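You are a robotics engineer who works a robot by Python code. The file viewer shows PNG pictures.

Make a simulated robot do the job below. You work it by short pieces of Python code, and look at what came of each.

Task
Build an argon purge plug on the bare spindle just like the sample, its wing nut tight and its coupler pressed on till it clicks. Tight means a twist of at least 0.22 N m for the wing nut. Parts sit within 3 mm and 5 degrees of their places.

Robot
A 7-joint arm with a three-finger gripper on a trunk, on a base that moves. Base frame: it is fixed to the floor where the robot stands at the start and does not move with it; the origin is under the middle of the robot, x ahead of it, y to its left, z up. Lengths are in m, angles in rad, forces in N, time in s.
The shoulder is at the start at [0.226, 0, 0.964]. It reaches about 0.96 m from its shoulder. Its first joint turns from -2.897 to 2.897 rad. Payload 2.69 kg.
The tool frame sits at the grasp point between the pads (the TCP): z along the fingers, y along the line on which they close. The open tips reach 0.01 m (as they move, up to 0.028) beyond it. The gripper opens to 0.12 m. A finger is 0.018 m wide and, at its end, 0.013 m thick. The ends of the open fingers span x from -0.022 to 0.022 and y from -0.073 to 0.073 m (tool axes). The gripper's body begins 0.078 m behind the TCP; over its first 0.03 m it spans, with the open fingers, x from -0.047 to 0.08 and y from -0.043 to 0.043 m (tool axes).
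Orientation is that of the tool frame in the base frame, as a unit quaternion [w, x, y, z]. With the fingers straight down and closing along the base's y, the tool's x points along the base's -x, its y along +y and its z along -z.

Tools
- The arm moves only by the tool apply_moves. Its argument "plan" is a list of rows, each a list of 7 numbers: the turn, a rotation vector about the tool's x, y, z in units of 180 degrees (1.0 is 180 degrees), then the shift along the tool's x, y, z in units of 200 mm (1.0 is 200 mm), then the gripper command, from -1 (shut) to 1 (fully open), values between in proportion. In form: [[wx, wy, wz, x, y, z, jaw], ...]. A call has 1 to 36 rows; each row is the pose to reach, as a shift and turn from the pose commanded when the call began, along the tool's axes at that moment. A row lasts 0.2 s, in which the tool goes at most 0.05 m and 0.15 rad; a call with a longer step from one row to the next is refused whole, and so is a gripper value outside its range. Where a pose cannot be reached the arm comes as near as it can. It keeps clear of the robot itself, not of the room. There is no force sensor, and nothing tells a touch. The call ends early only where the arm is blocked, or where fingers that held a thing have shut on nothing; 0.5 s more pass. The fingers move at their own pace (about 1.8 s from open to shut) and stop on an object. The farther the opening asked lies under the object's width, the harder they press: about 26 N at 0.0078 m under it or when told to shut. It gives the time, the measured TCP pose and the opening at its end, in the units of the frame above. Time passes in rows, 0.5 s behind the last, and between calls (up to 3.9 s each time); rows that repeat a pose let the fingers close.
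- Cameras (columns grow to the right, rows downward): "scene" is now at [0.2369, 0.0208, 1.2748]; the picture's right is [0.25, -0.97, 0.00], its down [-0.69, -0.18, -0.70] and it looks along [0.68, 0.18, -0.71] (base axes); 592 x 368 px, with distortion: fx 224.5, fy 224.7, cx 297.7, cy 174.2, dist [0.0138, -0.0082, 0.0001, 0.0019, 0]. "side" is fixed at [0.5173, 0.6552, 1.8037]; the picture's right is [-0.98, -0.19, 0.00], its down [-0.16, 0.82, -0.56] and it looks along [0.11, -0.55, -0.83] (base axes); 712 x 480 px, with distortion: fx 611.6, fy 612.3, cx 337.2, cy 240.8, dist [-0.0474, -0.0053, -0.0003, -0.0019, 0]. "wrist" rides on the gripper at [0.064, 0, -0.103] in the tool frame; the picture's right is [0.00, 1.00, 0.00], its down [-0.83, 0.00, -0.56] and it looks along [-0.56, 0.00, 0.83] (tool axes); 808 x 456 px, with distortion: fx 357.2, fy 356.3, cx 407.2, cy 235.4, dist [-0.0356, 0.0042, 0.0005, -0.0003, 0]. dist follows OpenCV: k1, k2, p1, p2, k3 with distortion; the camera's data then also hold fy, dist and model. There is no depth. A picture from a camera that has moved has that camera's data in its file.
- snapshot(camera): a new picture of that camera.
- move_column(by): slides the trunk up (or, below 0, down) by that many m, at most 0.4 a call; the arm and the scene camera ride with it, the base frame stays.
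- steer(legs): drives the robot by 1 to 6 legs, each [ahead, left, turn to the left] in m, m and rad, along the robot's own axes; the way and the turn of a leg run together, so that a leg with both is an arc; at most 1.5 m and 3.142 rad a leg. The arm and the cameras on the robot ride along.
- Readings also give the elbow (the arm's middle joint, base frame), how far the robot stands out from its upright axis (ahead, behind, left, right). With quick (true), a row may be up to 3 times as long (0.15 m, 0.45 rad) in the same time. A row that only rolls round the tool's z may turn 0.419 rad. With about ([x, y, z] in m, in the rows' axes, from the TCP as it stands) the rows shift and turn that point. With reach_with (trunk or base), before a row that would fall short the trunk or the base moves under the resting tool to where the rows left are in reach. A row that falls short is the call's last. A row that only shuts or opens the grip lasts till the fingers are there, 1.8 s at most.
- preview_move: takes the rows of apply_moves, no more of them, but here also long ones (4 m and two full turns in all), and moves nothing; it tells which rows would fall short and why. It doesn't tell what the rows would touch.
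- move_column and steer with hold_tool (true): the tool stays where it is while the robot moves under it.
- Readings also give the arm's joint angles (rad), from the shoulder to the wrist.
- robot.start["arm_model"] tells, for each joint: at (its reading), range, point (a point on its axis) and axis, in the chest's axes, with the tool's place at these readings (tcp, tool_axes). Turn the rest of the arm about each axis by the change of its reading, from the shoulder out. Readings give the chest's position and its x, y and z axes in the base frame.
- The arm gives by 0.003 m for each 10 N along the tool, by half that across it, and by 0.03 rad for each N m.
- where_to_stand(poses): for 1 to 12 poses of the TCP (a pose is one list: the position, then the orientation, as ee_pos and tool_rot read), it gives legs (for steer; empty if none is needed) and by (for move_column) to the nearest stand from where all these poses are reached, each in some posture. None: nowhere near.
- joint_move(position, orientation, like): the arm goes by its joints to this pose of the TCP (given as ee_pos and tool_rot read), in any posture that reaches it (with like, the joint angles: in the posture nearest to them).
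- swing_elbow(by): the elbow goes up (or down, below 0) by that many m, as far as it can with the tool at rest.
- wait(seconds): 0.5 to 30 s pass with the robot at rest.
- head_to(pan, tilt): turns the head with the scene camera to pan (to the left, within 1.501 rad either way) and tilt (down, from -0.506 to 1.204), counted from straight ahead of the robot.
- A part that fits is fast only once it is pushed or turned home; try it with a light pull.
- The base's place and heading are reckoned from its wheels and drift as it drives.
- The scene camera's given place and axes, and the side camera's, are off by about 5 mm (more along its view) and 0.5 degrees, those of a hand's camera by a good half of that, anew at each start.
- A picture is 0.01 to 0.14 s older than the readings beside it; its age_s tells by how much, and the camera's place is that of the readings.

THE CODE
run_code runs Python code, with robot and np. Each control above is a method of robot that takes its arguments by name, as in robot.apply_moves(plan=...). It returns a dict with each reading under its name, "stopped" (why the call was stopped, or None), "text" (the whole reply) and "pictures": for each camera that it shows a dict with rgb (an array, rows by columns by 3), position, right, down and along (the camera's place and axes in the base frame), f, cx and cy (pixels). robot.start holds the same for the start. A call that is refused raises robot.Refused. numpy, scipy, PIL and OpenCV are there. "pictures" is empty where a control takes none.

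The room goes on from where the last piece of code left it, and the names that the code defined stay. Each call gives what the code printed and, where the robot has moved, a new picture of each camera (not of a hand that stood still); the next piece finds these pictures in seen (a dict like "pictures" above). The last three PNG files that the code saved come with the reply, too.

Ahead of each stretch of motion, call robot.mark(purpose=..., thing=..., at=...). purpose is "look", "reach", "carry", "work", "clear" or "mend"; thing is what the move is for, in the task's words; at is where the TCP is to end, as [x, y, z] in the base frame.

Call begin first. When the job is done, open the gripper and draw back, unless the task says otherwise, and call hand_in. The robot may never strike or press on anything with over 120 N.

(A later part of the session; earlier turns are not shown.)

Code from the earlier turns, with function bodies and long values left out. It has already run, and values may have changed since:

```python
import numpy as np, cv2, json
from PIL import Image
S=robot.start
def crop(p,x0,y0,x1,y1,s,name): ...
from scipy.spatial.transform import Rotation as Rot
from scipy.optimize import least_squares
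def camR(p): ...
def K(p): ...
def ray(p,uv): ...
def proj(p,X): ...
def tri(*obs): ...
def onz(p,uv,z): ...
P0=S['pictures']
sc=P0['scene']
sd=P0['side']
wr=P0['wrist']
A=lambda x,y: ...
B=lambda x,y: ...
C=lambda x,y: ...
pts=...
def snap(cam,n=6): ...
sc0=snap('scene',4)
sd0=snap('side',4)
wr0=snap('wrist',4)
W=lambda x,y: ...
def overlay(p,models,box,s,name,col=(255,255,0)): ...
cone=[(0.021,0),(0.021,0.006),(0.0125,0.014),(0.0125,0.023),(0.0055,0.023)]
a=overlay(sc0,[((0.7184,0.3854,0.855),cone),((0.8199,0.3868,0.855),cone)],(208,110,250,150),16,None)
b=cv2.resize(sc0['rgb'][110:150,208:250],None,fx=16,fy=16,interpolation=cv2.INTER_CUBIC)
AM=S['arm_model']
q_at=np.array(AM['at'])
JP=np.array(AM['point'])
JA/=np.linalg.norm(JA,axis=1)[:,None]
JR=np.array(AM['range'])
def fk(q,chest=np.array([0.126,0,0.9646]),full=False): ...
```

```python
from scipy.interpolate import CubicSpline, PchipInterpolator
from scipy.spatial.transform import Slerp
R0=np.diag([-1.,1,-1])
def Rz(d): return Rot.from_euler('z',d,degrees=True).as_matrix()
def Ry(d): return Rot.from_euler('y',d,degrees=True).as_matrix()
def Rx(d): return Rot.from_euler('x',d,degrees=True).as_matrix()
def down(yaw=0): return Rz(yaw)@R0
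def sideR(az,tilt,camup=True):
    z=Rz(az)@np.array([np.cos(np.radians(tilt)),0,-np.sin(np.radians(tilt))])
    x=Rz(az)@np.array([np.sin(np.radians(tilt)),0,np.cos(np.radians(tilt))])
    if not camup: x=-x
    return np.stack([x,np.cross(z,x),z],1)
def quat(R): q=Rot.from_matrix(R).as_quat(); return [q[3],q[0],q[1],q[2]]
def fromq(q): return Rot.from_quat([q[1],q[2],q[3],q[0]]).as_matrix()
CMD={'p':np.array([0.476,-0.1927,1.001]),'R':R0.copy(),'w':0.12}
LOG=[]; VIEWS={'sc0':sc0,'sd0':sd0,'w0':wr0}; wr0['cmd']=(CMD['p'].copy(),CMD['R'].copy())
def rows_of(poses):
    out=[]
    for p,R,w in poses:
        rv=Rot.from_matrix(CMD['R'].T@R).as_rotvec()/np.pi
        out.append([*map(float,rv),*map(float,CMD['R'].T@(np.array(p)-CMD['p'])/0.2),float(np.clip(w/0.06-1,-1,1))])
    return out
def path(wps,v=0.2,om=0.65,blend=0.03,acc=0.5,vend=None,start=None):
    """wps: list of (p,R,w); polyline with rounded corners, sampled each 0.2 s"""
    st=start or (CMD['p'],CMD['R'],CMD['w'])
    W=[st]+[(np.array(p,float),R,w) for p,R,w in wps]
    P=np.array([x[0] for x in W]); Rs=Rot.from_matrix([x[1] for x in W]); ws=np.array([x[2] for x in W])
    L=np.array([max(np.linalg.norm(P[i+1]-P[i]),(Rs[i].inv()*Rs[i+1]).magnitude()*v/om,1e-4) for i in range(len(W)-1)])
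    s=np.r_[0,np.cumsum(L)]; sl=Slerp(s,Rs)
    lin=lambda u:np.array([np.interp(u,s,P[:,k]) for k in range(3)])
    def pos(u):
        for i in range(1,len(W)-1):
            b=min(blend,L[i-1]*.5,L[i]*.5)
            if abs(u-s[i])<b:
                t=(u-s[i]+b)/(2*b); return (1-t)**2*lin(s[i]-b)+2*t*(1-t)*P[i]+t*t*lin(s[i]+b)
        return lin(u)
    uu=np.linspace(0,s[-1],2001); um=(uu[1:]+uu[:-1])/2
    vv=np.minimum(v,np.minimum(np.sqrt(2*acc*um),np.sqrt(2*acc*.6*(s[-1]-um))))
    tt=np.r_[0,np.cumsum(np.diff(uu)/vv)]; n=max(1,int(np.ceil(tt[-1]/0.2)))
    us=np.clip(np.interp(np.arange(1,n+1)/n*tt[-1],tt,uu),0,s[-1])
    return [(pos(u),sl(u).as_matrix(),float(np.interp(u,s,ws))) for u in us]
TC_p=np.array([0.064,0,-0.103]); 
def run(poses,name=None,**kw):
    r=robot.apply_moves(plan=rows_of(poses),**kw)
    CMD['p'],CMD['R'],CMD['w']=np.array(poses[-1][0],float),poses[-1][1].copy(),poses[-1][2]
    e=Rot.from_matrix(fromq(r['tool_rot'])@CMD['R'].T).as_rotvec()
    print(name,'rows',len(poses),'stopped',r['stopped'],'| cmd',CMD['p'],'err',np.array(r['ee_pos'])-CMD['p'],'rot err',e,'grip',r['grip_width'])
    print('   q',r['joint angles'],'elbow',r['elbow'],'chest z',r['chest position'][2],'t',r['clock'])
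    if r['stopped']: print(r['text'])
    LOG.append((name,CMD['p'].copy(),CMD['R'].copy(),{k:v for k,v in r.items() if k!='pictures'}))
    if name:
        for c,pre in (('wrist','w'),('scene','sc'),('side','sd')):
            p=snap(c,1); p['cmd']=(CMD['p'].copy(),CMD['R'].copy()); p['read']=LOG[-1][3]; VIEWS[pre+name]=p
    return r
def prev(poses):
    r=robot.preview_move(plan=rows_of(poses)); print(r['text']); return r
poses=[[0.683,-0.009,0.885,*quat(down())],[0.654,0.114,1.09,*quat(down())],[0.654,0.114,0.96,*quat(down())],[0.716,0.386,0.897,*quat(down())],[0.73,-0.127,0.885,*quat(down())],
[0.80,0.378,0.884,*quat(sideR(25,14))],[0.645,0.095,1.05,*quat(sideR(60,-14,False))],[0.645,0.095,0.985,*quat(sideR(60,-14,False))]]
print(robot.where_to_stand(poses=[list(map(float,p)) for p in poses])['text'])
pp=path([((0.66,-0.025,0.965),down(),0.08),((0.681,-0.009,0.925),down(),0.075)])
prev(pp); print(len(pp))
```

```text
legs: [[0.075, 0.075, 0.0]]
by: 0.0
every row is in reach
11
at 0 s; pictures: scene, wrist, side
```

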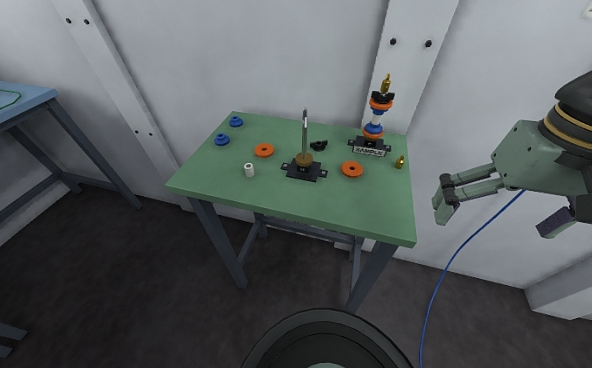

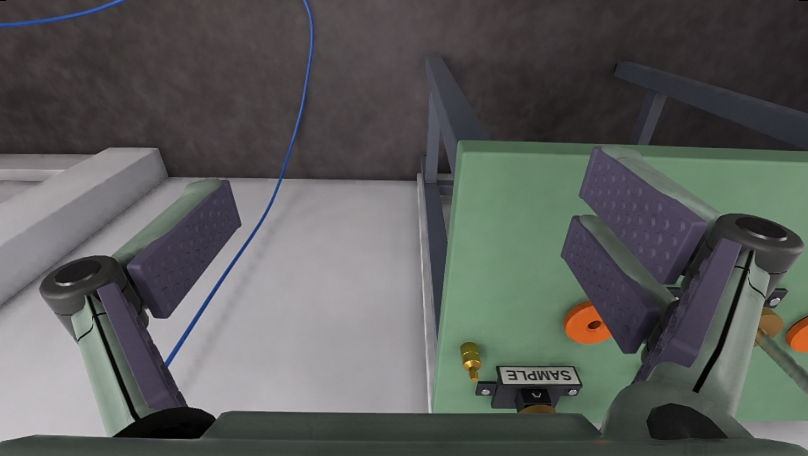

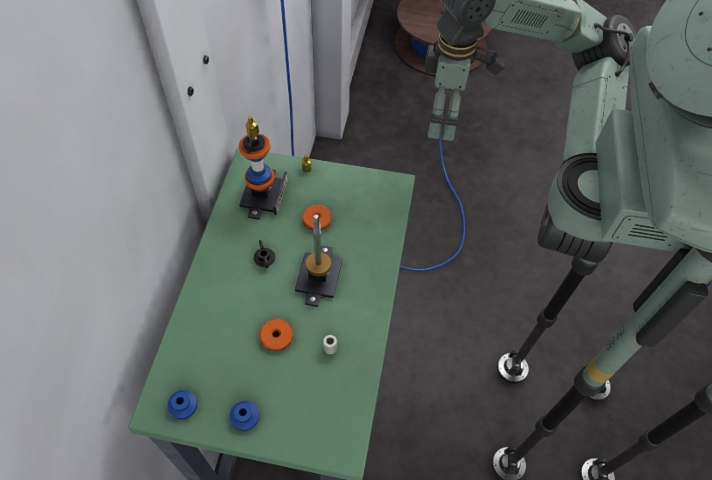

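```python
def ik(p,R,chest,q0,iters=200,center=0.3):
    q=np.array(q0,float); mid=JR.mean(1); half=(JR[:,1]-JR[:,0])/2
    for it in range(iters):
        pp,RR,ps,ax=fk(q,chest,True)
        e=np.r_[p-pp,0.3*Rot.from_matrix(R@RR.T).as_rotvec()]
        J=np.vstack([np.cross(ax,pp-ps).T,0.3*ax.T])
        u=(q-mid)/half; Wi=np.diag(np.clip(1-u**8,0.02,1))
        Jp=Wi@J.T@np.linalg.inv(J@Wi@J.T+1e-5*np.eye(6))
        dq=Jp@e+(np.eye(7)-Jp@J)@(-center*u**7*0.3)*(it<iters-15)
        q=np.clip(q+dq*min(1,0.3/max(1e-9,abs(dq).max())),JR[:,0],JR[:,1])
    return q,np.linalg.norm(e),np.min(np.minimum(q-JR[:,0],JR[:,1]-q)),ps
T={'discR':([0.683,-0.009,0.885],down()),'sp_hi':([0.654,0.114,1.105],down()),'sp_lo':([0.654,0.114,0.96],down()),'cone_near':([0.716,0.386,0.897],down()),'cone_near_hi':([0.70,0.33,1.02],down()),'coupler':([0.73,-0.127,0.885],down()),
'cone_far_side':([0.80,0.378,0.884],sideR(25,14)),'flip_hi60':([0.645,0.095,1.05],sideR(60,-14,False)),'flip_lo60':([0.645,0.095,0.985],sideR(60,-14,False)),'flip_lo40':([0.64,0.10,0.985],sideR(40,-14,False)),'flip_lo75':([0.645,0.095,0.985],sideR(75,-14,False))}
for off in ([0,0,0.07],[0.05,0.05,0.07]):
    ch=np.array([0.126,0,0.9646])+off; print(off)
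    for k,(p,R) in T.items():
        q,e,m,ps=ik(np.array(p),R,ch,S['joint angles'],80)
        print('%14s'%k,q.round(2),'err %.4f margin %.2f'%(e,m),'elbow',ps[3].round(3),'wrist',ps[5].round(3))
```

```text
[0, 0, 0.07]
         discR [ 1.01  1.77 -1.48  1.94  1.79 -1.58  0.94] err 0.0000 margin 0.39 elbow [ 0.443 -0.28   1.109] wrist [ 0.683 -0.009  1.12 ]
         sp_hi [ 0.71  2.05 -1.17  1.66  2.11 -1.88  1.14] err 0.0000 margin 0.12 elbow [ 0.485 -0.179  1.213] wrist [0.654 0.114 1.34 ]
         sp_lo [ 0.75  1.86 -1.34  1.92  1.92 -1.68  1.22] err 0.0000 margin 0.30 elbow [ 0.499 -0.209  1.146] wrist [0.654 0.114 1.195]
     cone_near [-0.05  1.77 -1.58  1.22  1.76 -1.63  1.27] err 0.0000 margin 0.38 elbow [0.577 0.053 1.105] wrist [0.716 0.386 1.132]
  cone_near_hi [ 0.08  1.95 -1.46  1.29  1.91 -1.78  1.26] err 0.0000 margin 0.22 elbow [0.561 0.007 1.17 ] wrist [0.7   0.33  1.255]
       coupler [ 1.11  1.77 -1.52  1.71  1.77 -1.59  0.6 ] err 0.0000 margin 0.40 elbow [ 0.413 -0.301  1.106] wrist [ 0.73  -0.127  1.12 ]
 cone_far_side [-1.63  1.05  1.44  1.92 -0.2  -0.81  2.25] err 0.0000 margin 0.65 elbow [0.242 0.316 0.859] wrist [0.593 0.281 0.941]
     flip_hi60 [ 0.82  0.27 -0.53  2.41  1.56 -1.13 -0.51] err 0.0000 margin 0.16 elbow [ 0.325 -0.081  0.696] wrist [ 0.531 -0.103  0.993]
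     flip_lo60 [ 0.97  0.09 -0.66  2.36  1.61 -1.2  -0.74] err 0.0000 margin 0.20 elbow [ 0.277 -0.037  0.678] wrist [ 0.531 -0.103  0.928]
     flip_lo40 [ 0.99 -0.19 -0.75  2.57  1.17 -1.08 -0.71] err 0.0106 margin 0.00 elbow [0.223 0.048 0.676] wrist [ 0.47  -0.047  0.923]
     flip_lo75 [ 0.9   0.25 -0.62  2.18  1.87 -1.31 -0.79] err 0.0000 margin 0.39 elbow [ 0.315 -0.079  0.693] wrist [ 0.586 -0.126  0.928]
[0.05, 0.05, 0.07]
         discR [ 1.22  1.77 -1.45  2.1   1.81 -1.58  0.89] err 0.0000 margin 0.39 elbow [ 0.431 -0.268  1.111] wrist [ 0.683 -0.009  1.12 ]
         sp_hi [ 0.93  2.04 -1.06  1.85  2.19 -1.87  1.15] err 0.0000 margin 0.12 elbow [ 0.489 -0.182  1.213] wrist [0.654 0.114 1.34 ]
         sp_lo [ 0.96  1.86 -1.27  2.11  1.97 -1.67  1.22] err 0.0000 margin 0.31 elbow [ 0.501 -0.21   1.146] wrist [0.654 0.114 1.195]
     cone_near [ 0.14  1.78 -1.53  1.56  1.78 -1.61  1.42] err 0.0000 margin 0.38 elbow [0.629 0.035 1.111] wrist [0.716 0.386 1.132]
  cone_near_hi [ 0.28  1.94 -1.35  1.59  1.95 -1.77  1.39] err 0.0000 margin 0.22 elbow [ 0.605 -0.009  1.172] wrist [0.7   0.33  1.255]
       coupler [ 1.3   1.77 -1.5   1.83  1.78 -1.59  0.54] err 0.0000 margin 0.40 elbow [ 0.403 -0.281  1.108] wrist [ 0.73  -0.127  1.12 ]
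 cone_far_side [-1.76  0.97  1.52  2.15 -0.14 -0.93  2.25] err 0.0000 margin 0.41 elbow [0.255 0.349 0.832] wrist [0.593 0.281 0.941]
     flip_hi60 [ 0.95  0.21 -0.43  2.48  1.73 -1.28 -0.49] err 0.0000 margin 0.08 elbow [ 0.35  -0.028  0.689] wrist [ 0.531 -0.103  0.993]
     flip_lo60 [ 1.1   0.01 -0.56  2.43  1.74 -1.39 -0.71] err 0.0000 margin 0.13 elbow [0.308 0.028 0.675] wrist [ 0.531 -0.103  0.928]
     flip_lo40 [ 1.05 -0.28 -0.53  2.57  1.4  -1.28 -0.75] err 0.0552 margin 0.00 elbow [0.257 0.12  0.68 ] wrist [ 0.487 -0.055  0.898]
     flip_lo75 [ 1.07  0.18 -0.59  2.26  1.97 -1.47 -0.74] err 0.0000 margin 0.31 elbow [ 0.338 -0.022  0.686] wrist [ 0.586 -0.126  0.928]
at 0 s; pictures: none, as the robot has not moved
```

```python
robot.mark(purpose='reach',thing='first orange seal disc',at=[0.681,-0.009,0.886])
r=robot.move_column(by=0.068,hold_tool=True); print(r['text'])
w=snap('wrist',1); VIEWS['w0b']=w; VIEWS['sc0b']=snap('scene',1)
print(w['position'],w['right'],w['down'],w['along'])
CMD['p']=(np.array(r['ee_pos'])+w['position']-R0@TC_p)/2; print(CMD['p'])
pp=path([((0.66,-0.025,0.965),down(),0.08),((0.681,-0.009,0.925),down(),0.075)])
r=run(pp,'1')
w=VIEWS['w1'];print(w['position'],w['right'],w['down'],w['along'])
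```

```text
clock: 1.6
ee_pos: [0.4763, -0.1929, 0.9992]
tool_rot: [0.0, 0.0, 1.0, 0.001]
grip_width: 0.1201
joint angles: [1.765, 1.682, -0.988, 2.244, 2.047, -1.937, 0.604]
elbow: [0.1877, -0.3556, 1.0885]
trunk travel left (down, up): [-0.609, 0.004]
robot x, y, heading: [0.0013, 0.0007, 0.003]
stands out: [0.527, 0.306, 0.306, 0.427]
chest position: [0.1249, 0.0003, 1.0312]
chest axes: [[1.0, 0.0, -0.0001], [0.0, 1.0, 0.0], [0.0001, 0.0, 1.0]]
head pan, tilt: [0.251, 0.791]
[ 0.4112 -0.1924  1.1023] [-0.0049  1.      0.0014] [0.8309 0.0032 0.5565] [ 0.5564  0.0039 -0.8309]
[ 0.4758 -0.1926  0.9993]
1 rows 11 stopped None | cmd [ 0.681 -0.009  0.925] err [0.0011 0.     0.0009] rot err [-0.006  0.002  0.   ] grip 0.0735
   q [1.018, 1.892, -1.452, 1.904, 1.911, -1.578, 0.908] elbow [0.4349, -0.2687, 1.1491] chest z 1.0309 t 4.4
[ 0.6167 -0.0088  1.0286] [-0.0036  1.     -0.0061] [0.8322 0.0064 0.5543] [ 0.5543 -0.0031 -0.8322]
at 4 s; pictures: scene, wrist, side
```

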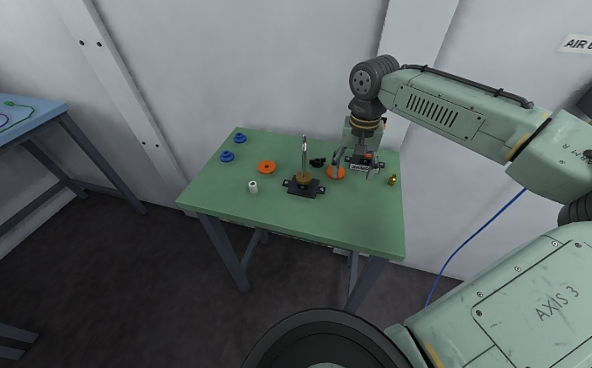

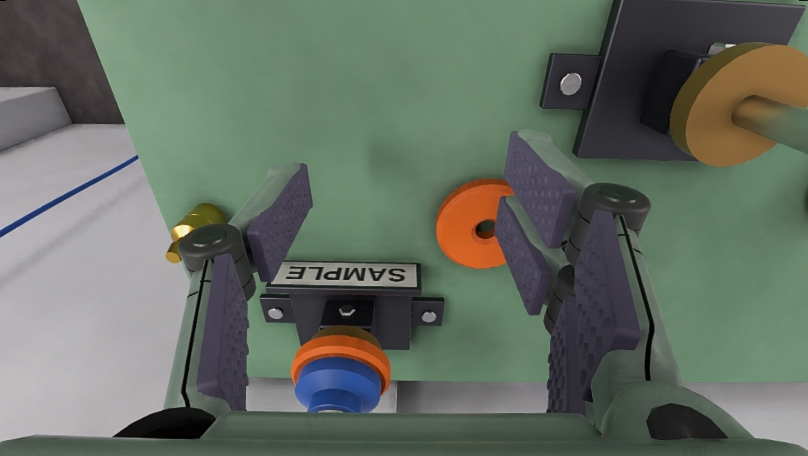

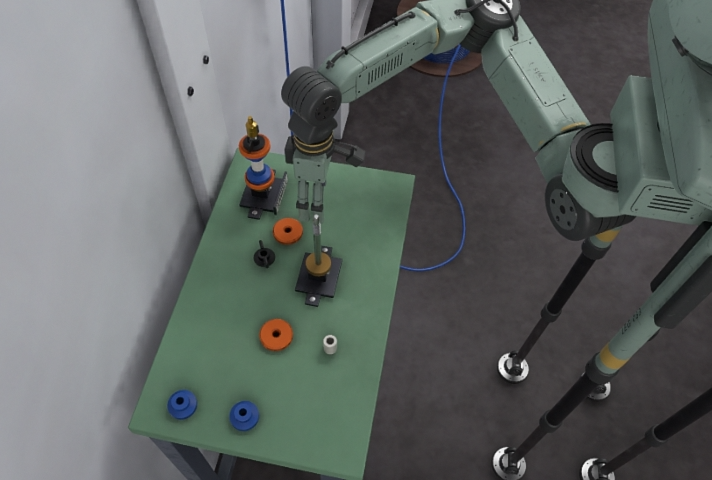

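```python
w=snap('wrist',1); s_=snap('side',1)
print(np.abs(w['rgb'].astype(int)-VIEWS['w1']['rgb']).max(), np.abs(s_['rgb'].astype(int)-VIEWS['sd1']['rgb']).max())
print(onz(s_,(288,229.5),0.867), onz(w,(487,229),0.867))
ims=[cv2.resize(VIEWS[k]['rgb'][100:220,200:420],None,fx=3,fy=3,interpolation=cv2.INTER_CUBIC) for k in ('sc0','sc0b','sc1')]
Image.fromarray(np.vstack(ims)).save('a.png')
crop(w,420,20,808,290,4,'b.png')
crop(w,150,140,470,430,4,'c.png')
VIEWS['w1']['rgb']=w['rgb']; print(w['position'],w['right'],w['along'])
```

```text
6 6
[0.731  0.0331 0.867 ] [0.7199 0.0335 0.867 ]
[ 0.6167 -0.0088  1.0286] [-0.0036  1.     -0.0061] [ 0.5543 -0.0031 -0.8322]
at 4 s; pictures: a.png, b.png, c.png
```

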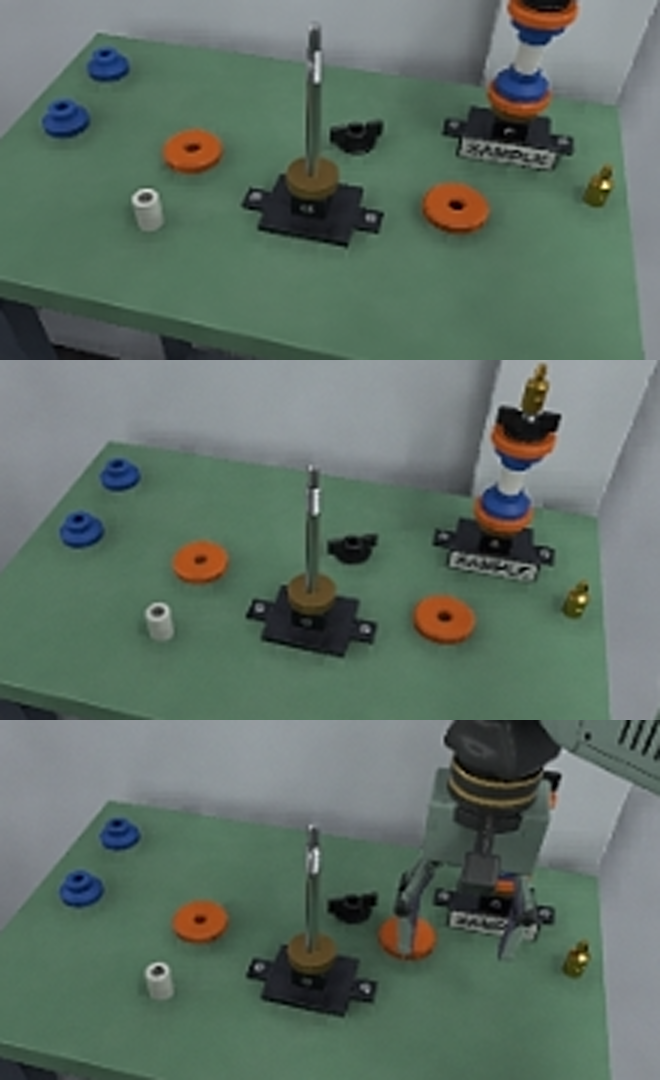

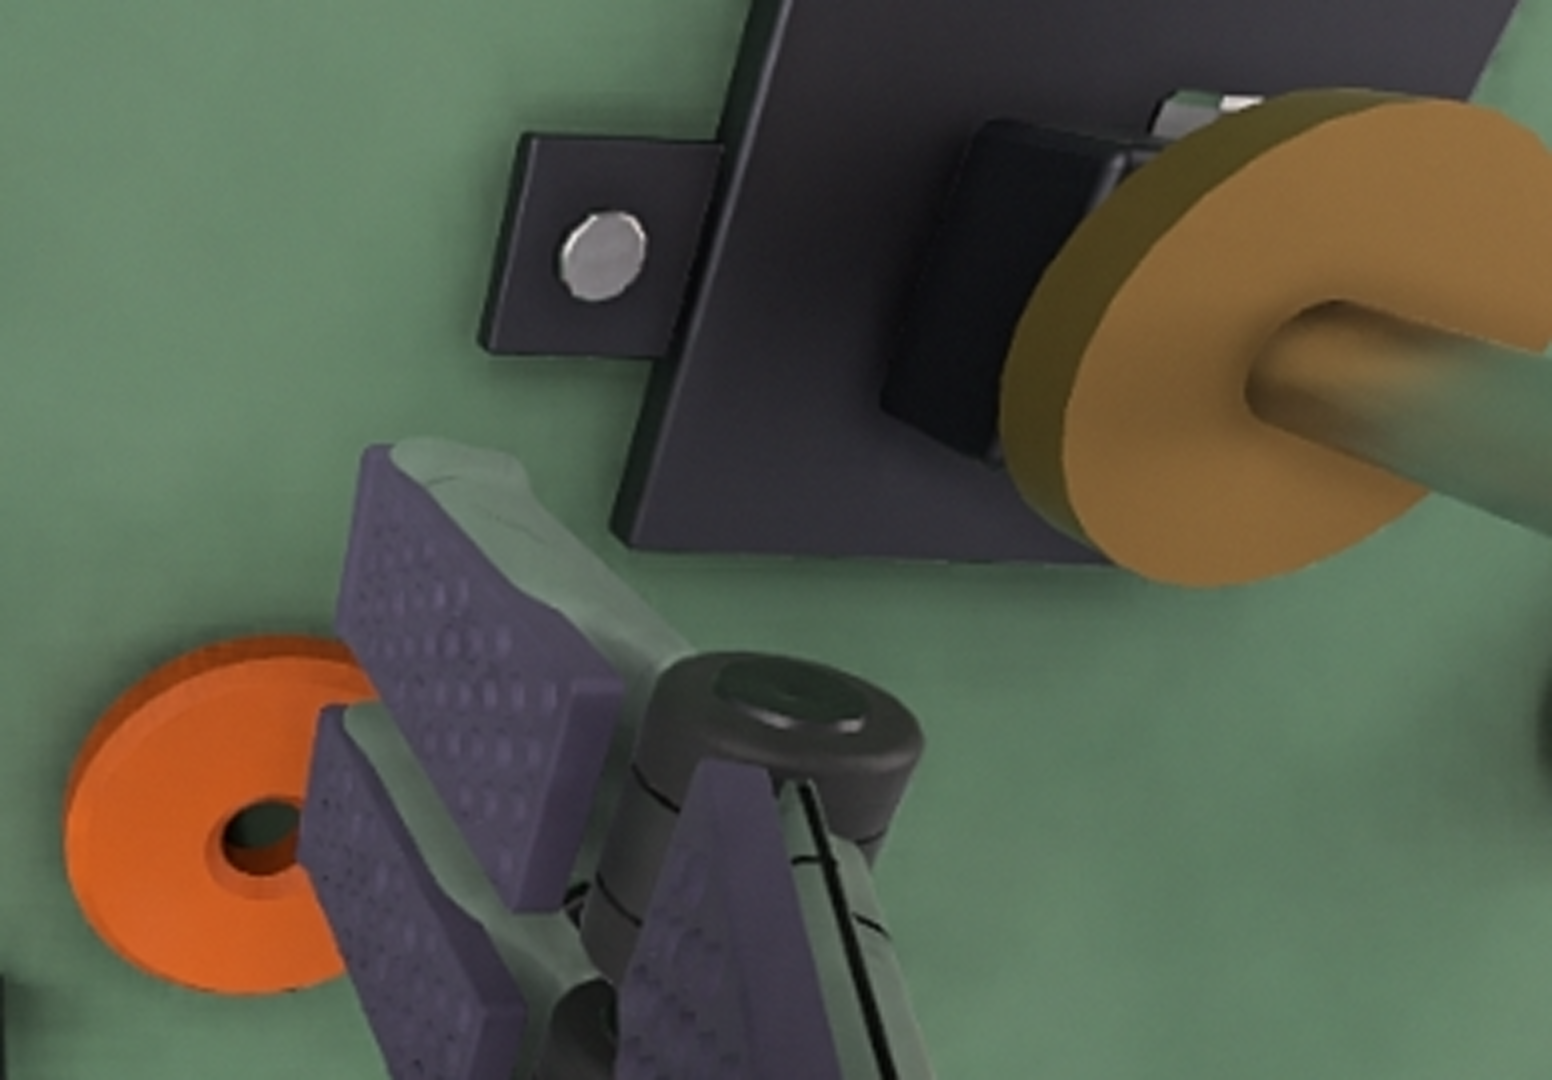

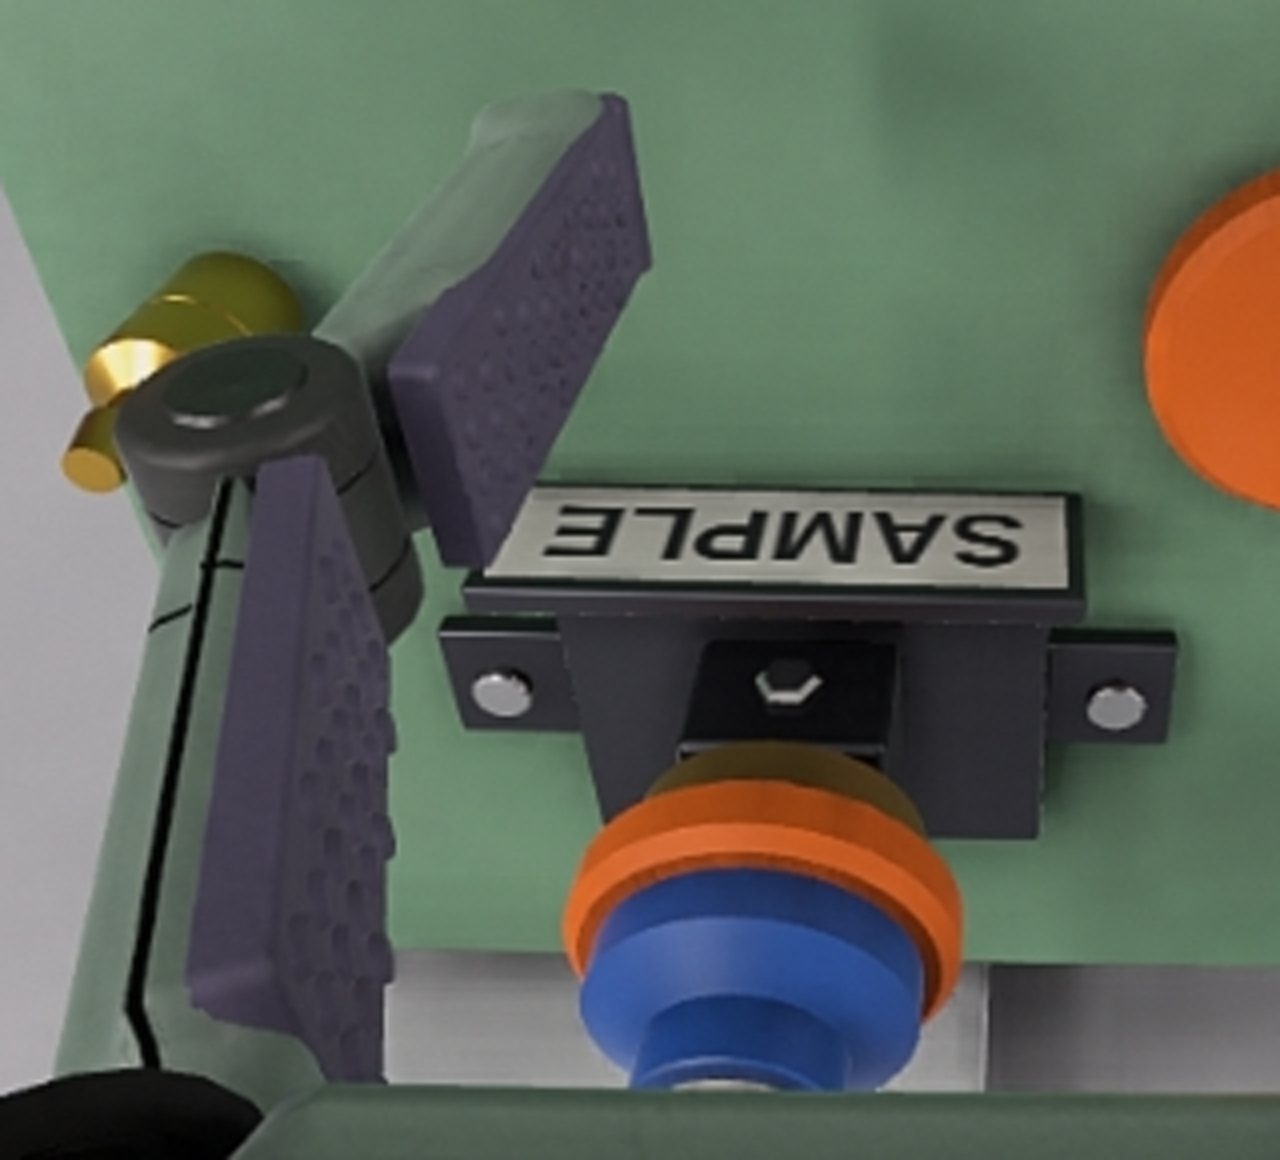

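```python
def cp(x0,y0,s): return lambda x,y:(x0+(x+.5)/s-.5,y0+(y+.5)/s-.5)
b1=cp(420,20,4); c1=cp(150,140,4)
OBS=[]  # (view, point, uv, sigma)
for k,(a,b) in pts.items():
    sg=0.6 if k in('sp_top','sp_flange','coupler','s_top','nut') else 0.3
    OBS+= [('sc0',k,a,sg),('sd0',k,b,sg)]
OBS+=[('w0','coupler',W(138,358),.4),('w0','s_screwL',W(531,408),.3),('w0','discR',W(617,144),.6),('w0','screwL',W(1340,46),.4),('w0','s_screwR',W(182,408),.3),('sc0','s_screwR',A(1125,523),.3),
('w1','screwR',b1(604,256),.4),('w1','s_screwL',c1(1117,706),.4),('w1','s_screwR',c1(502,692),.4),('w1','coupler',c1(90,468),.4),('w1','sp_flange',b1(1322,364),1.5),('w1','discR2',b1(266,850),.7),('sd1','discR2',(287.8,229.3),.5)]
# pad tip corners: (view, x0, sign of half width, side, uv)
PADS=[('w1',0,1,-1,c1(624,94)),('w1',0,-1,-1,c1(653,267)),('w1',1,1,1,b1(367,445)),('w1',1,-1,1,b1(335,636)),('w1',-1,1,1,b1(322,706)),('w1',-1,-1,1,b1(297,862))]
for k in ('w1',):
    p=VIEWS[k]
    for _,x0,sx,sy,uv in PADS:
        pt=dict(p); pt.update(position=TC_p,right=[0,1,0],down=[-.8315,0,-.5555],along=[-.5555,0,.8315])
        o,d=ray(pt,uv); print(x0,sx,sy,o+d*(sy*0.0735/2-o[1])/d[1])
crop(VIEWS['sd1'],275,130,375,250,9,'a.png')
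crop(VIEWS['sc1'],320,110,400,185,12,'b.png')
crop(VIEWS['sc0b'],210,100,410,210,7,'c.png')
```

```text
0 1 -1 [ 0.0143 -0.0367  0.0186]
0 -1 -1 [-0.0037 -0.0367  0.0187]
1 1 1 [0.0252 0.0367 0.0216]
1 -1 1 [0.0066 0.0367 0.0221]
-1 1 1 [-0.0013  0.0367  0.0227]
-1 -1 1 [-0.0198  0.0367  0.0227]
at 4 s; pictures: a.png, b.png, c.png
```

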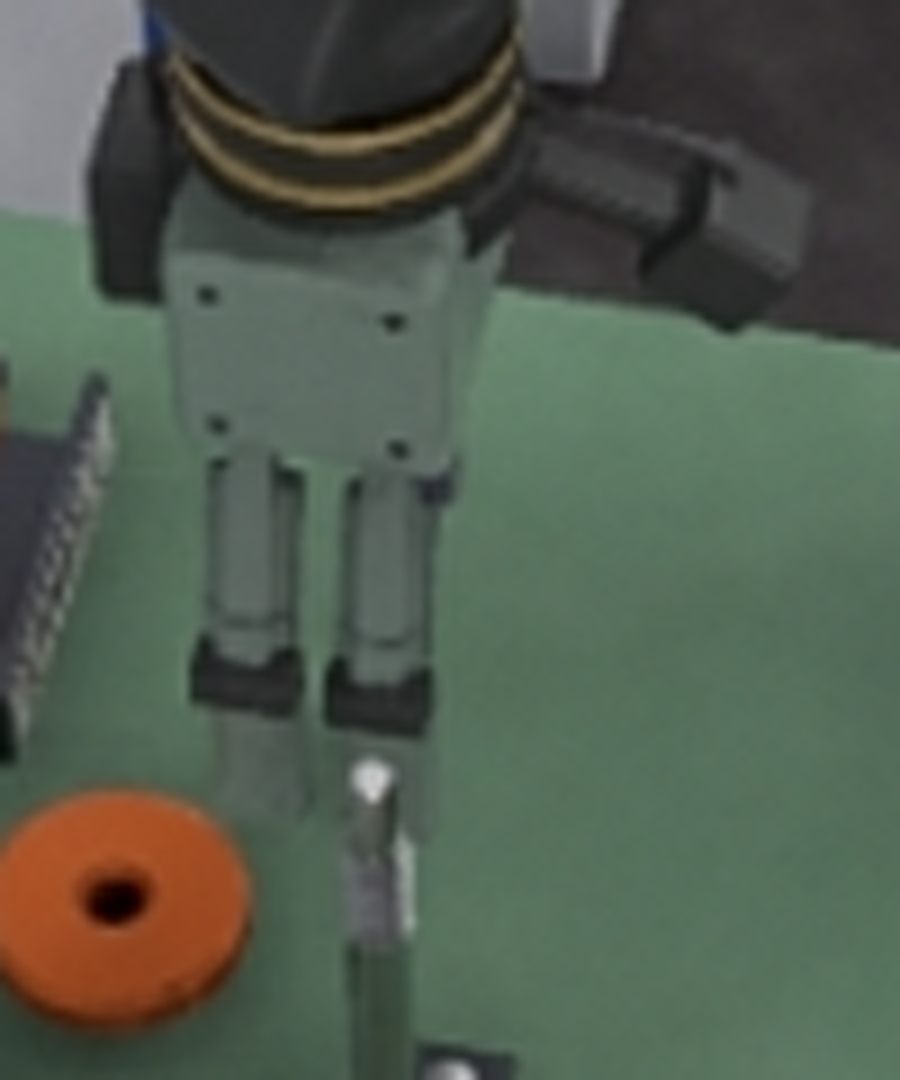

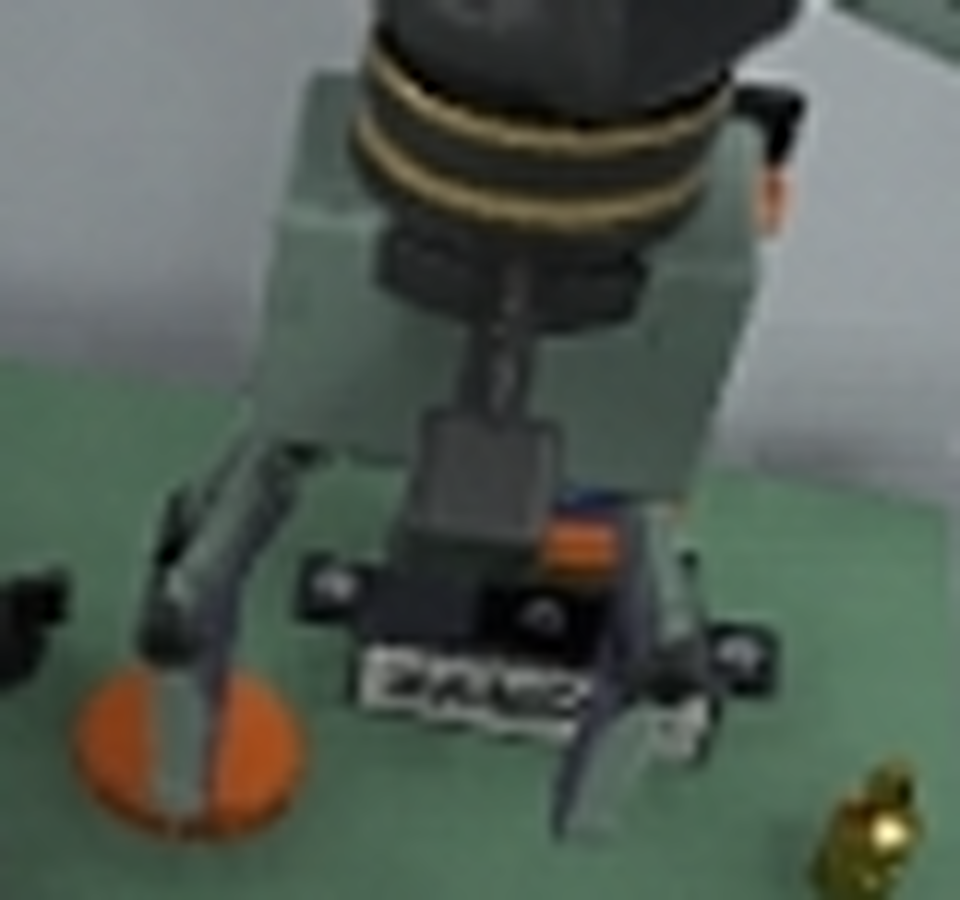

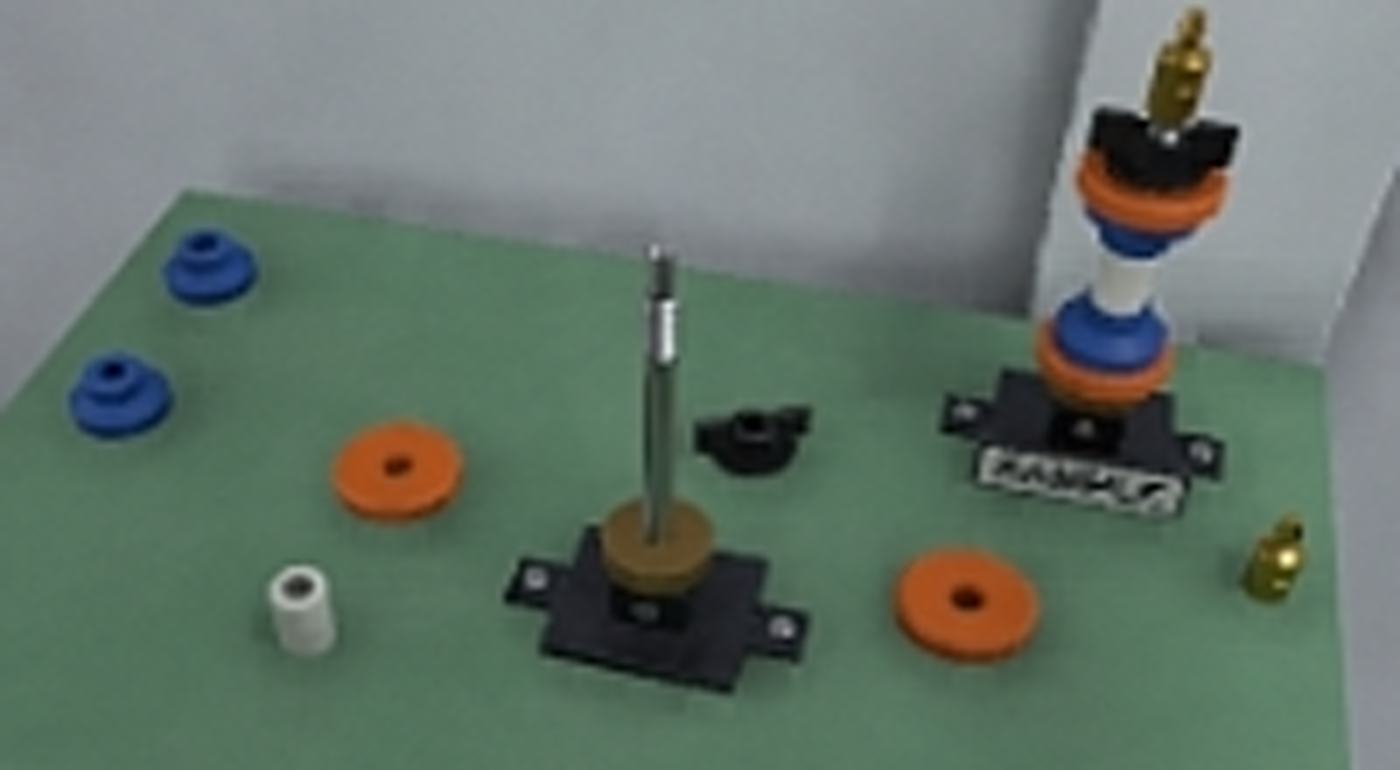

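```python
a_=cp(275,130,9); b_=cp(320,110,12); c_=cp(210,100,7); d_=cp(400,0,7)
OBS+=[('sc0b',k,c_(*v),s) for k,v,s in [('screwL',(536,580),.3),('screwR',(782,627),.3),('s_screwL',(964,411),.3),('s_screwR',(1201,451),.3),('discL',(398,465),.3),('discR',(968,597),.3),('spacer',(299,586),.3),('cone_far',(205,243),.3),('cone_near',(113,369),.3),('nut',(752,419),.5),('sp_top',(661,250),.6),('s_top',(1196,13),.6)]]
OBS+=[('sc1','s_screwL',b_(333,583),.3),('sc1','s_screwR',b_(738,653),.3)]
OBS=[o for o in OBS if not(o[0]=='sd1')]+[('sd1','discR2',a_(114,897),.4)]
# body screws (tool frame; +y face): (view, sx, level, uv)
BODY=[('sd1',-1,1,a_(208,294)),('sd1',1,1,a_(393,321)),('sd1',-1,0,a_(218,425)),('sd1',1,0,a_(399,449)),('sd0',-1,1,d_(302,471)),('sd0',1,1,d_(447,491)),('sd0',-1,0,d_(281,588)),('sd0',1,0,d_(421,608))]
for k in('w0','sc0','sd0'): VIEWS[k]['read']={k:v for k,v in S.items() if k!='pictures'}
PADS+=[('w0',0,1,-1,(229.5,179.8)),('w0',0,-1,-1,(241,224)),('w0',1,1,1,(593.5,147.3)),('w0',1,-1,1,(579,194.5)),('w0',-1,1,1,(572.7,215.5)),('w0',-1,-1,1,(560.5,255))]
TC_R=np.array([[0,1,0],[-.8315,0,-.5555],[-.5555,0,.8315]]); TC_R=camR(dict(right=TC_R[0],down=TC_R[1],along=TC_R[2]))
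TC_p=np.array([0.0644,0,-0.1033])
def stop_of(v): return v[2:] if v[:2] in('sc','sd') else v[1:]
def tool_prior(st):
    w=VIEWS['w'+st]; rd=w['read']
    Rc=camR(w).T@TC_R; Re=fromq(rd['tool_rot'])
    R=Rot.from_matrix([Rc,Re]).mean().as_matrix()
    return (w['position']-R@TC_p+np.array(rd['ee_pos']))/2,R
E=lambda v:cv2.Rodrigues(np.array(v,float))[0]
CAL={}
def setcam(p,pos,R):
    q=dict(p); q.update(position=pos,right=R[0],down=R[1],along=R[2]); return q
TP={}
def toolpose(st,c=None):
    c=CAL if c is None else c
    if st not in TP: TP[st]=tool_prior(st)
    p,R=TP[st]; d=c.get('T'+st,np.zeros(6)); return p+d[:3],E(d[3:])@R
def camtool(v='w0',c=None):
    c=CAL if c is None else c
    d=c['w']; return setcam(VIEWS[v],TC_p+TC_R.T@d[:3],E(d[3:])@TC_R)
def cam(v,c=None):
    c=CAL if c is None else c; p=VIEWS[v]
    if v[0]=='w':
        tp,tR=toolpose(stop_of(v),c); d=c['w']
        return setcam(p,tp+tR@(TC_p+TC_R.T@d[:3]),E(d[3:])@TC_R@tR.T)
    d=c[v[:2]]+(c.get('N'+v,0) if v[:2]=='sc' else 0); R=camR(p)
    return setcam(p,p['position']+R.T@d[:3],E(d[3:])@R)
EXTRA=[]; EXTRA_P={}
def BA(verbose=True):
    c0={'w':np.zeros(6),'sc':np.zeros(6),'sd':np.zeros(6),'body':np.array([.016,.043,-.085,-.12]),'pad':np.array([.013,.009,0.])}
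    views=sorted({o[0] for o in OBS}|{o[0] for o in BODY}|{o[0] for o in PADS})
    for v in views:
        if v[0]=='w' or v in {o[0] for o in BODY}: c0['T'+stop_of(v)]=np.zeros(6)
        if v[:2]=='sc': c0['N'+v]=np.zeros(6)
    for v in {o[0] for o in PADS}: c0['tip'+v]=np.array([0.02])
    for k in {o[1] for o in OBS}:
        c0['P'+k]=CAL['P'+k] if 'P'+k in CAL else tri(*[(VIEWS[o[0]],o[2]) for o in OBS if o[1]==k])[0]
    c0.update(EXTRA_P)
    for k in c0:
        if k in CAL: c0[k]=CAL[k]
    keys=list(c0); ix=np.cumsum([0]+[len(c0[k]) for k in keys])
    un=lambda x:{k:x[ix[i]:ix[i+1]] for i,k in enumerate(keys)}
    byv={v:[o for o in OBS if o[0]==v] for v in views}
    def res(x,rep=False):
        c=un(x); cs={v:cam(v,c) for v in views}; r=[]
        for v,os_ in byv.items():
            if not os_: continue
            e=(proj(cs[v],np.array([c['P'+o[1]] for o in os_]))-[o[2] for o in os_]); r.append((e/np.array([o[3] for o in os_])[:,None]).ravel())
            if rep:
                for o,ee in zip(os_,e):
                    if np.abs(ee).max()>2.5*o[3]: print('  big',v,o[1],ee)
        for v,sx,l,uv in BODY:
            tp,tR=toolpose(stop_of(v),c); b=c['body']; e=(proj(cs[v],tp+tR@[sx*b[0],b[1],b[2+l]])[0]-uv); r.append(e/.3)
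            if rep and abs(e).max()>.7: print('  body',v,e)
        for v,x0,sx,sy,uv in PADS:
            pd=c['pad']; e=proj(camtool(v,c),[x0*pd[0]+sx*pd[1],sy*(VIEWS[v]['read']['grip_width']/2+pd[2]),c['tip'+v][0]])[0]-uv; r.append(e/.6)
            if rep and abs(e).max()>1.2: print('  pad',v,x0,sx,e)
        r+= [c['w']/[.002,.002,.003,.004,.004,.004],c['sc']/[.004,.004,.007,.007,.007,.007],c['sd']/[.004,.004,.007,.007,.007,.007],(c['pad']-[.013,.009,0])/[.0003,.0003,.0004],[(c['body'][1]-.043)/.001,(c['tipw0'][0]-.010)/.0005]]
        for k in keys:
            if k[0]=='T': r.append(c[k]/[.0004,.0004,.0004,.0015,.0015,.0015])
            if k[0]=='N': r.append(c[k]/[.0006,.0006,.0006,.0015,.0015,.0015])
        r.append((c['Psp_top'][:2]-c['Psp_flange'][:2])/.0002); r.append(((c['PscrewL']+c['PscrewR'])[:2]/2-c['Psp_flange'][:2])/.0002)
        r.append([(c['P'+a][2]-c['P'+b][2])/.0002 for a,b in [('screwL','screwR'),('s_screwL','screwR'),('s_screwR','screwR'),('discL','discR'),('discR2','discR'),('cone_far','cone_near')]])
        for f in EXTRA: r.append(f(c))
        return np.concatenate(r)
    s=least_squares(res,np.concatenate([c0[k] for k in keys]),loss='soft_l1',f_scale=2,x_scale=.001,max_nfev=15)
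    CAL.update(un(s.x)); sd_=un(np.sqrt(np.diag(np.linalg.inv(s.jac.T@s.jac)))); res(s.x,True)
    print('cost',s.cost,len(s.fun)-len(s.x))
    for k in sorted(keys):
        if verbose and k[0]!='N' or k=='w': print(k,CAL[k],'+-',sd_[k])
import time; t=time.time(); BA(); print(time.time()-t)
```

```text
pad w0 1 1 [-0.1524 -1.7169]
cost 36.45458955424728 107
Pcone_far [0.8169 0.3877 0.8761] +- [0.0015 0.0016 0.002 ]
Pcone_near [0.7158 0.3866 0.8761] +- [0.0013 0.0016 0.002 ]
Pcoupler [ 0.7269 -0.1245  0.8925] +- [0.0008 0.0006 0.0015]
PdiscL [0.6989 0.2432 0.8646] +- [0.0011 0.0012 0.0017]
PdiscR [ 0.6816 -0.007   0.8645] +- [0.0009 0.0007 0.0017]
PdiscR2 [0.7289 0.0342 0.8646] +- [0.0009 0.0007 0.0017]
Pnut [0.758  0.0969 0.8722] +- [0.0015 0.0012 0.0023]
Ps_screwL [0.8003 0.0057 0.8601] +- [0.0011 0.0006 0.0017]
Ps_screwR [ 0.799  -0.0982  0.8601] +- [0.0011 0.0006 0.0016]
Ps_top [ 0.7989 -0.0459  1.0622] +- [0.0015 0.0013 0.0019]
PscrewL [0.6532 0.1667 0.8601] +- [0.0008 0.001  0.0016]
PscrewR [0.6519 0.063  0.8601] +- [0.0007 0.0007 0.0016]
Psp_flange [0.6525 0.1149 0.8986] +- [0.0007 0.0008 0.0016]
Psp_top [0.6525 0.1149 1.0349] +- [0.0007 0.0008 0.0017]
Pspacer [0.606  0.2483 0.8833] +- [0.001  0.0012 0.0018]
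T0 [-0.      0.0002 -0.0008  0.0009 -0.0009 -0.0007] +- [0.0004 0.0004 0.0006 0.0014 0.0014 0.0013]
T1 [ 0.0007 -0.0005  0.0008 -0.0002 -0.0008 -0.0005] +- [0.0005 0.0005 0.0006 0.0014 0.0014 0.0014]
body [ 0.0169  0.0397 -0.0923 -0.1284] +- [0.0002 0.0018 0.0026 0.0026]
pad [0.013  0.009  0.0004] +- [0.0001 0.0001 0.0003]
sc [-0.0011  0.0018  0.0026  0.0027  0.0034 -0.0031] +- [0.0021 0.0024 0.002  0.0036 0.0032 0.0023]
sd [ 0.0009  0.0014  0.0039  0.0023 -0.0019 -0.0043] +- [0.0027 0.003  0.0036 0.0027 0.0026 0.0019]
tipw0 [0.0083] +- [0.0012]
tipw1 [0.0221] +- [0.0013]
w [ 0.0006  0.0022  0.0024  0.0046 -0.0003  0.0063] +- [0.0003 0.0008 0.0012 0.0026 0.0022 0.0013]
1.607372760772705
at 4 s; pictures: none, as the robot has not moved
```

```python
from scipy import ndimage as ndi
from scipy.spatial import ConvexHull
def rings(ctr,prof,Rm=None,n=72):
    t=np.linspace(0,2*np.pi,n,endpoint=False)
    X=np.concatenate([np.stack([r*np.cos(t),r*np.sin(t),h+0*t],1) for r,h in prof])
    return np.array(ctr)+(X if Rm is None else X@Rm.T)
def hull_d(uv,P):
    eq=ConvexHull(uv).equations; return (P@eq[:,:2].T+eq[:,2]).max(1)
def edge_pts(im,uv,feat,rng=4,n=60,minc=12):
    """edge points near the hull of uv, where feat falls going outward"""
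    h=ConvexHull(uv); V=uv[h.vertices]; V=np.vstack([V,V[:1]]); s=np.r_[0,np.cumsum(np.linalg.norm(np.diff(V,axis=0),axis=1))]
    F=feat(im.astype(float)); out=[]; c=V.mean(0)
    for u in np.linspace(0,s[-1],n,endpoint=False):
        f=lambda u:np.array([np.interp(u%s[-1],s,V[:,k]) for k in(0,1)])
        p=f(u); t=f(u+1)-f(u-1); nn=np.array([t[1],-t[0]]); nn/=np.linalg.norm(nn); nn*=np.sign(nn@(p-c))
        d=np.arange(-rng-1.5,rng+1.51,.25); Q=p+d[:,None]*nn
        if Q.min()<0 or Q[:,0].max()>im.shape[1]-1 or Q[:,1].max()>im.shape[0]-1: continue
        v=ndi.map_coordinates(F,[Q[:,1],Q[:,0]],order=1); g=-ndi.gaussian_filter1d(v,2.5,order=1)*4
        i=6+np.argmax(g[6:-6])
        if g[i]<minc or g[i]<g[i-1] or g[i]<g[i+1]: continue
        o=.5*(g[i-1]-g[i+1])/(g[i-1]-2*g[i]+g[i+1]); out.append(p+(d[i]+o*.25)*nn)
    return np.array(out).reshape(-1,2)
f_or=lambda I:I[...,0]-I[...,1]
f_bl=lambda I:I[...,2]-I[...,1]
disc=lambda R=.027,T=.012,c=.002:[(R-c,0),(R,c),(R,T-c),(R-c,T)]
data=[]
for v,k in [('w1','discR2'),('sd1','discR2'),('w0','discR'),('sc0','discR'),('sd0','discR'),('sc0','discL'),('sd0','discL'),('sc0b','discR'),('sc0b','discL')]:
    p=cam(v); P=edge_pts(p['rgb'],proj(p,rings(CAL['P'+k]-[0,0,.011],disc())),f_or,rng=3,minc=8); data.append((p,k,P))
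ks=['discR2','discR','discL']
def rs(x): return np.concatenate([hull_d(proj(p,rings([*x[4+2*ks.index(k):6+2*ks.index(k)],x[0]],disc(*x[1:4]))),P) for p,k,P in data]+[[(x[3]-.002)/.001]])
s=least_squares(rs,np.r_[.853,.027,.012,.002,np.concatenate([CAL['P'+k][:2] for k in ks])],loss='cauchy',f_scale=.3,x_scale=.001); print(s.x,np.median(abs(s.fun)))
x=s.x
overlay(cam('w1'),[([x[4],x[5],x[0]],disc(*x[1:4])+[(.0075,x[2]),(.006,x[2]-.0015),(.006,.0015)])],(425,165,545,280),9,'a.png')
zt=0.853
cone=[(0.023,0),(0.023,0.008),(0.014,0.016),(0.014,0.024)]
overlay(cam('w1'),[((.7996,-.0462,.8986),disc(*x[1:4])),((.7996,-.0462,.8986+x[2]),cone)],(280,315,400,420),9,'b.png')
p=cam('w1')
print('label end',onz(p,c1(1080,493),zt),'plate corner',onz(p,b1(612,530),zt),onz(cam('sd0'),B(430,775),zt),'tab',onz(p,b1(478,345),zt))
p=cam('sd0'); n_=cp(240,200,9); print('wings',onz(p,n_(180,362),.88),onz(p,n_(246,600),.88),'flange',onz(p,n_(124,520),.856),onz(p,n_(317,515),.856))
```

```text
[ 0.8549  0.0275  0.0098  0.0018  0.7282  0.0341  0.6822 -0.0064  0.6997  0.2438] 0.13656942521507176
label end [ 0.7601 -0.0015  0.853 ] plate corner [0.6865 0.0755 0.853 ] [0.6852 0.076  0.853 ] tab [0.6636 0.0533 0.853 ]
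wings [0.769  0.0769 0.88  ] [0.7421 0.1286 0.88  ] flange [0.777  0.1012 0.856 ] [0.7389 0.0928 0.856 ]
at 4 s; pictures: a.png, b.png
```

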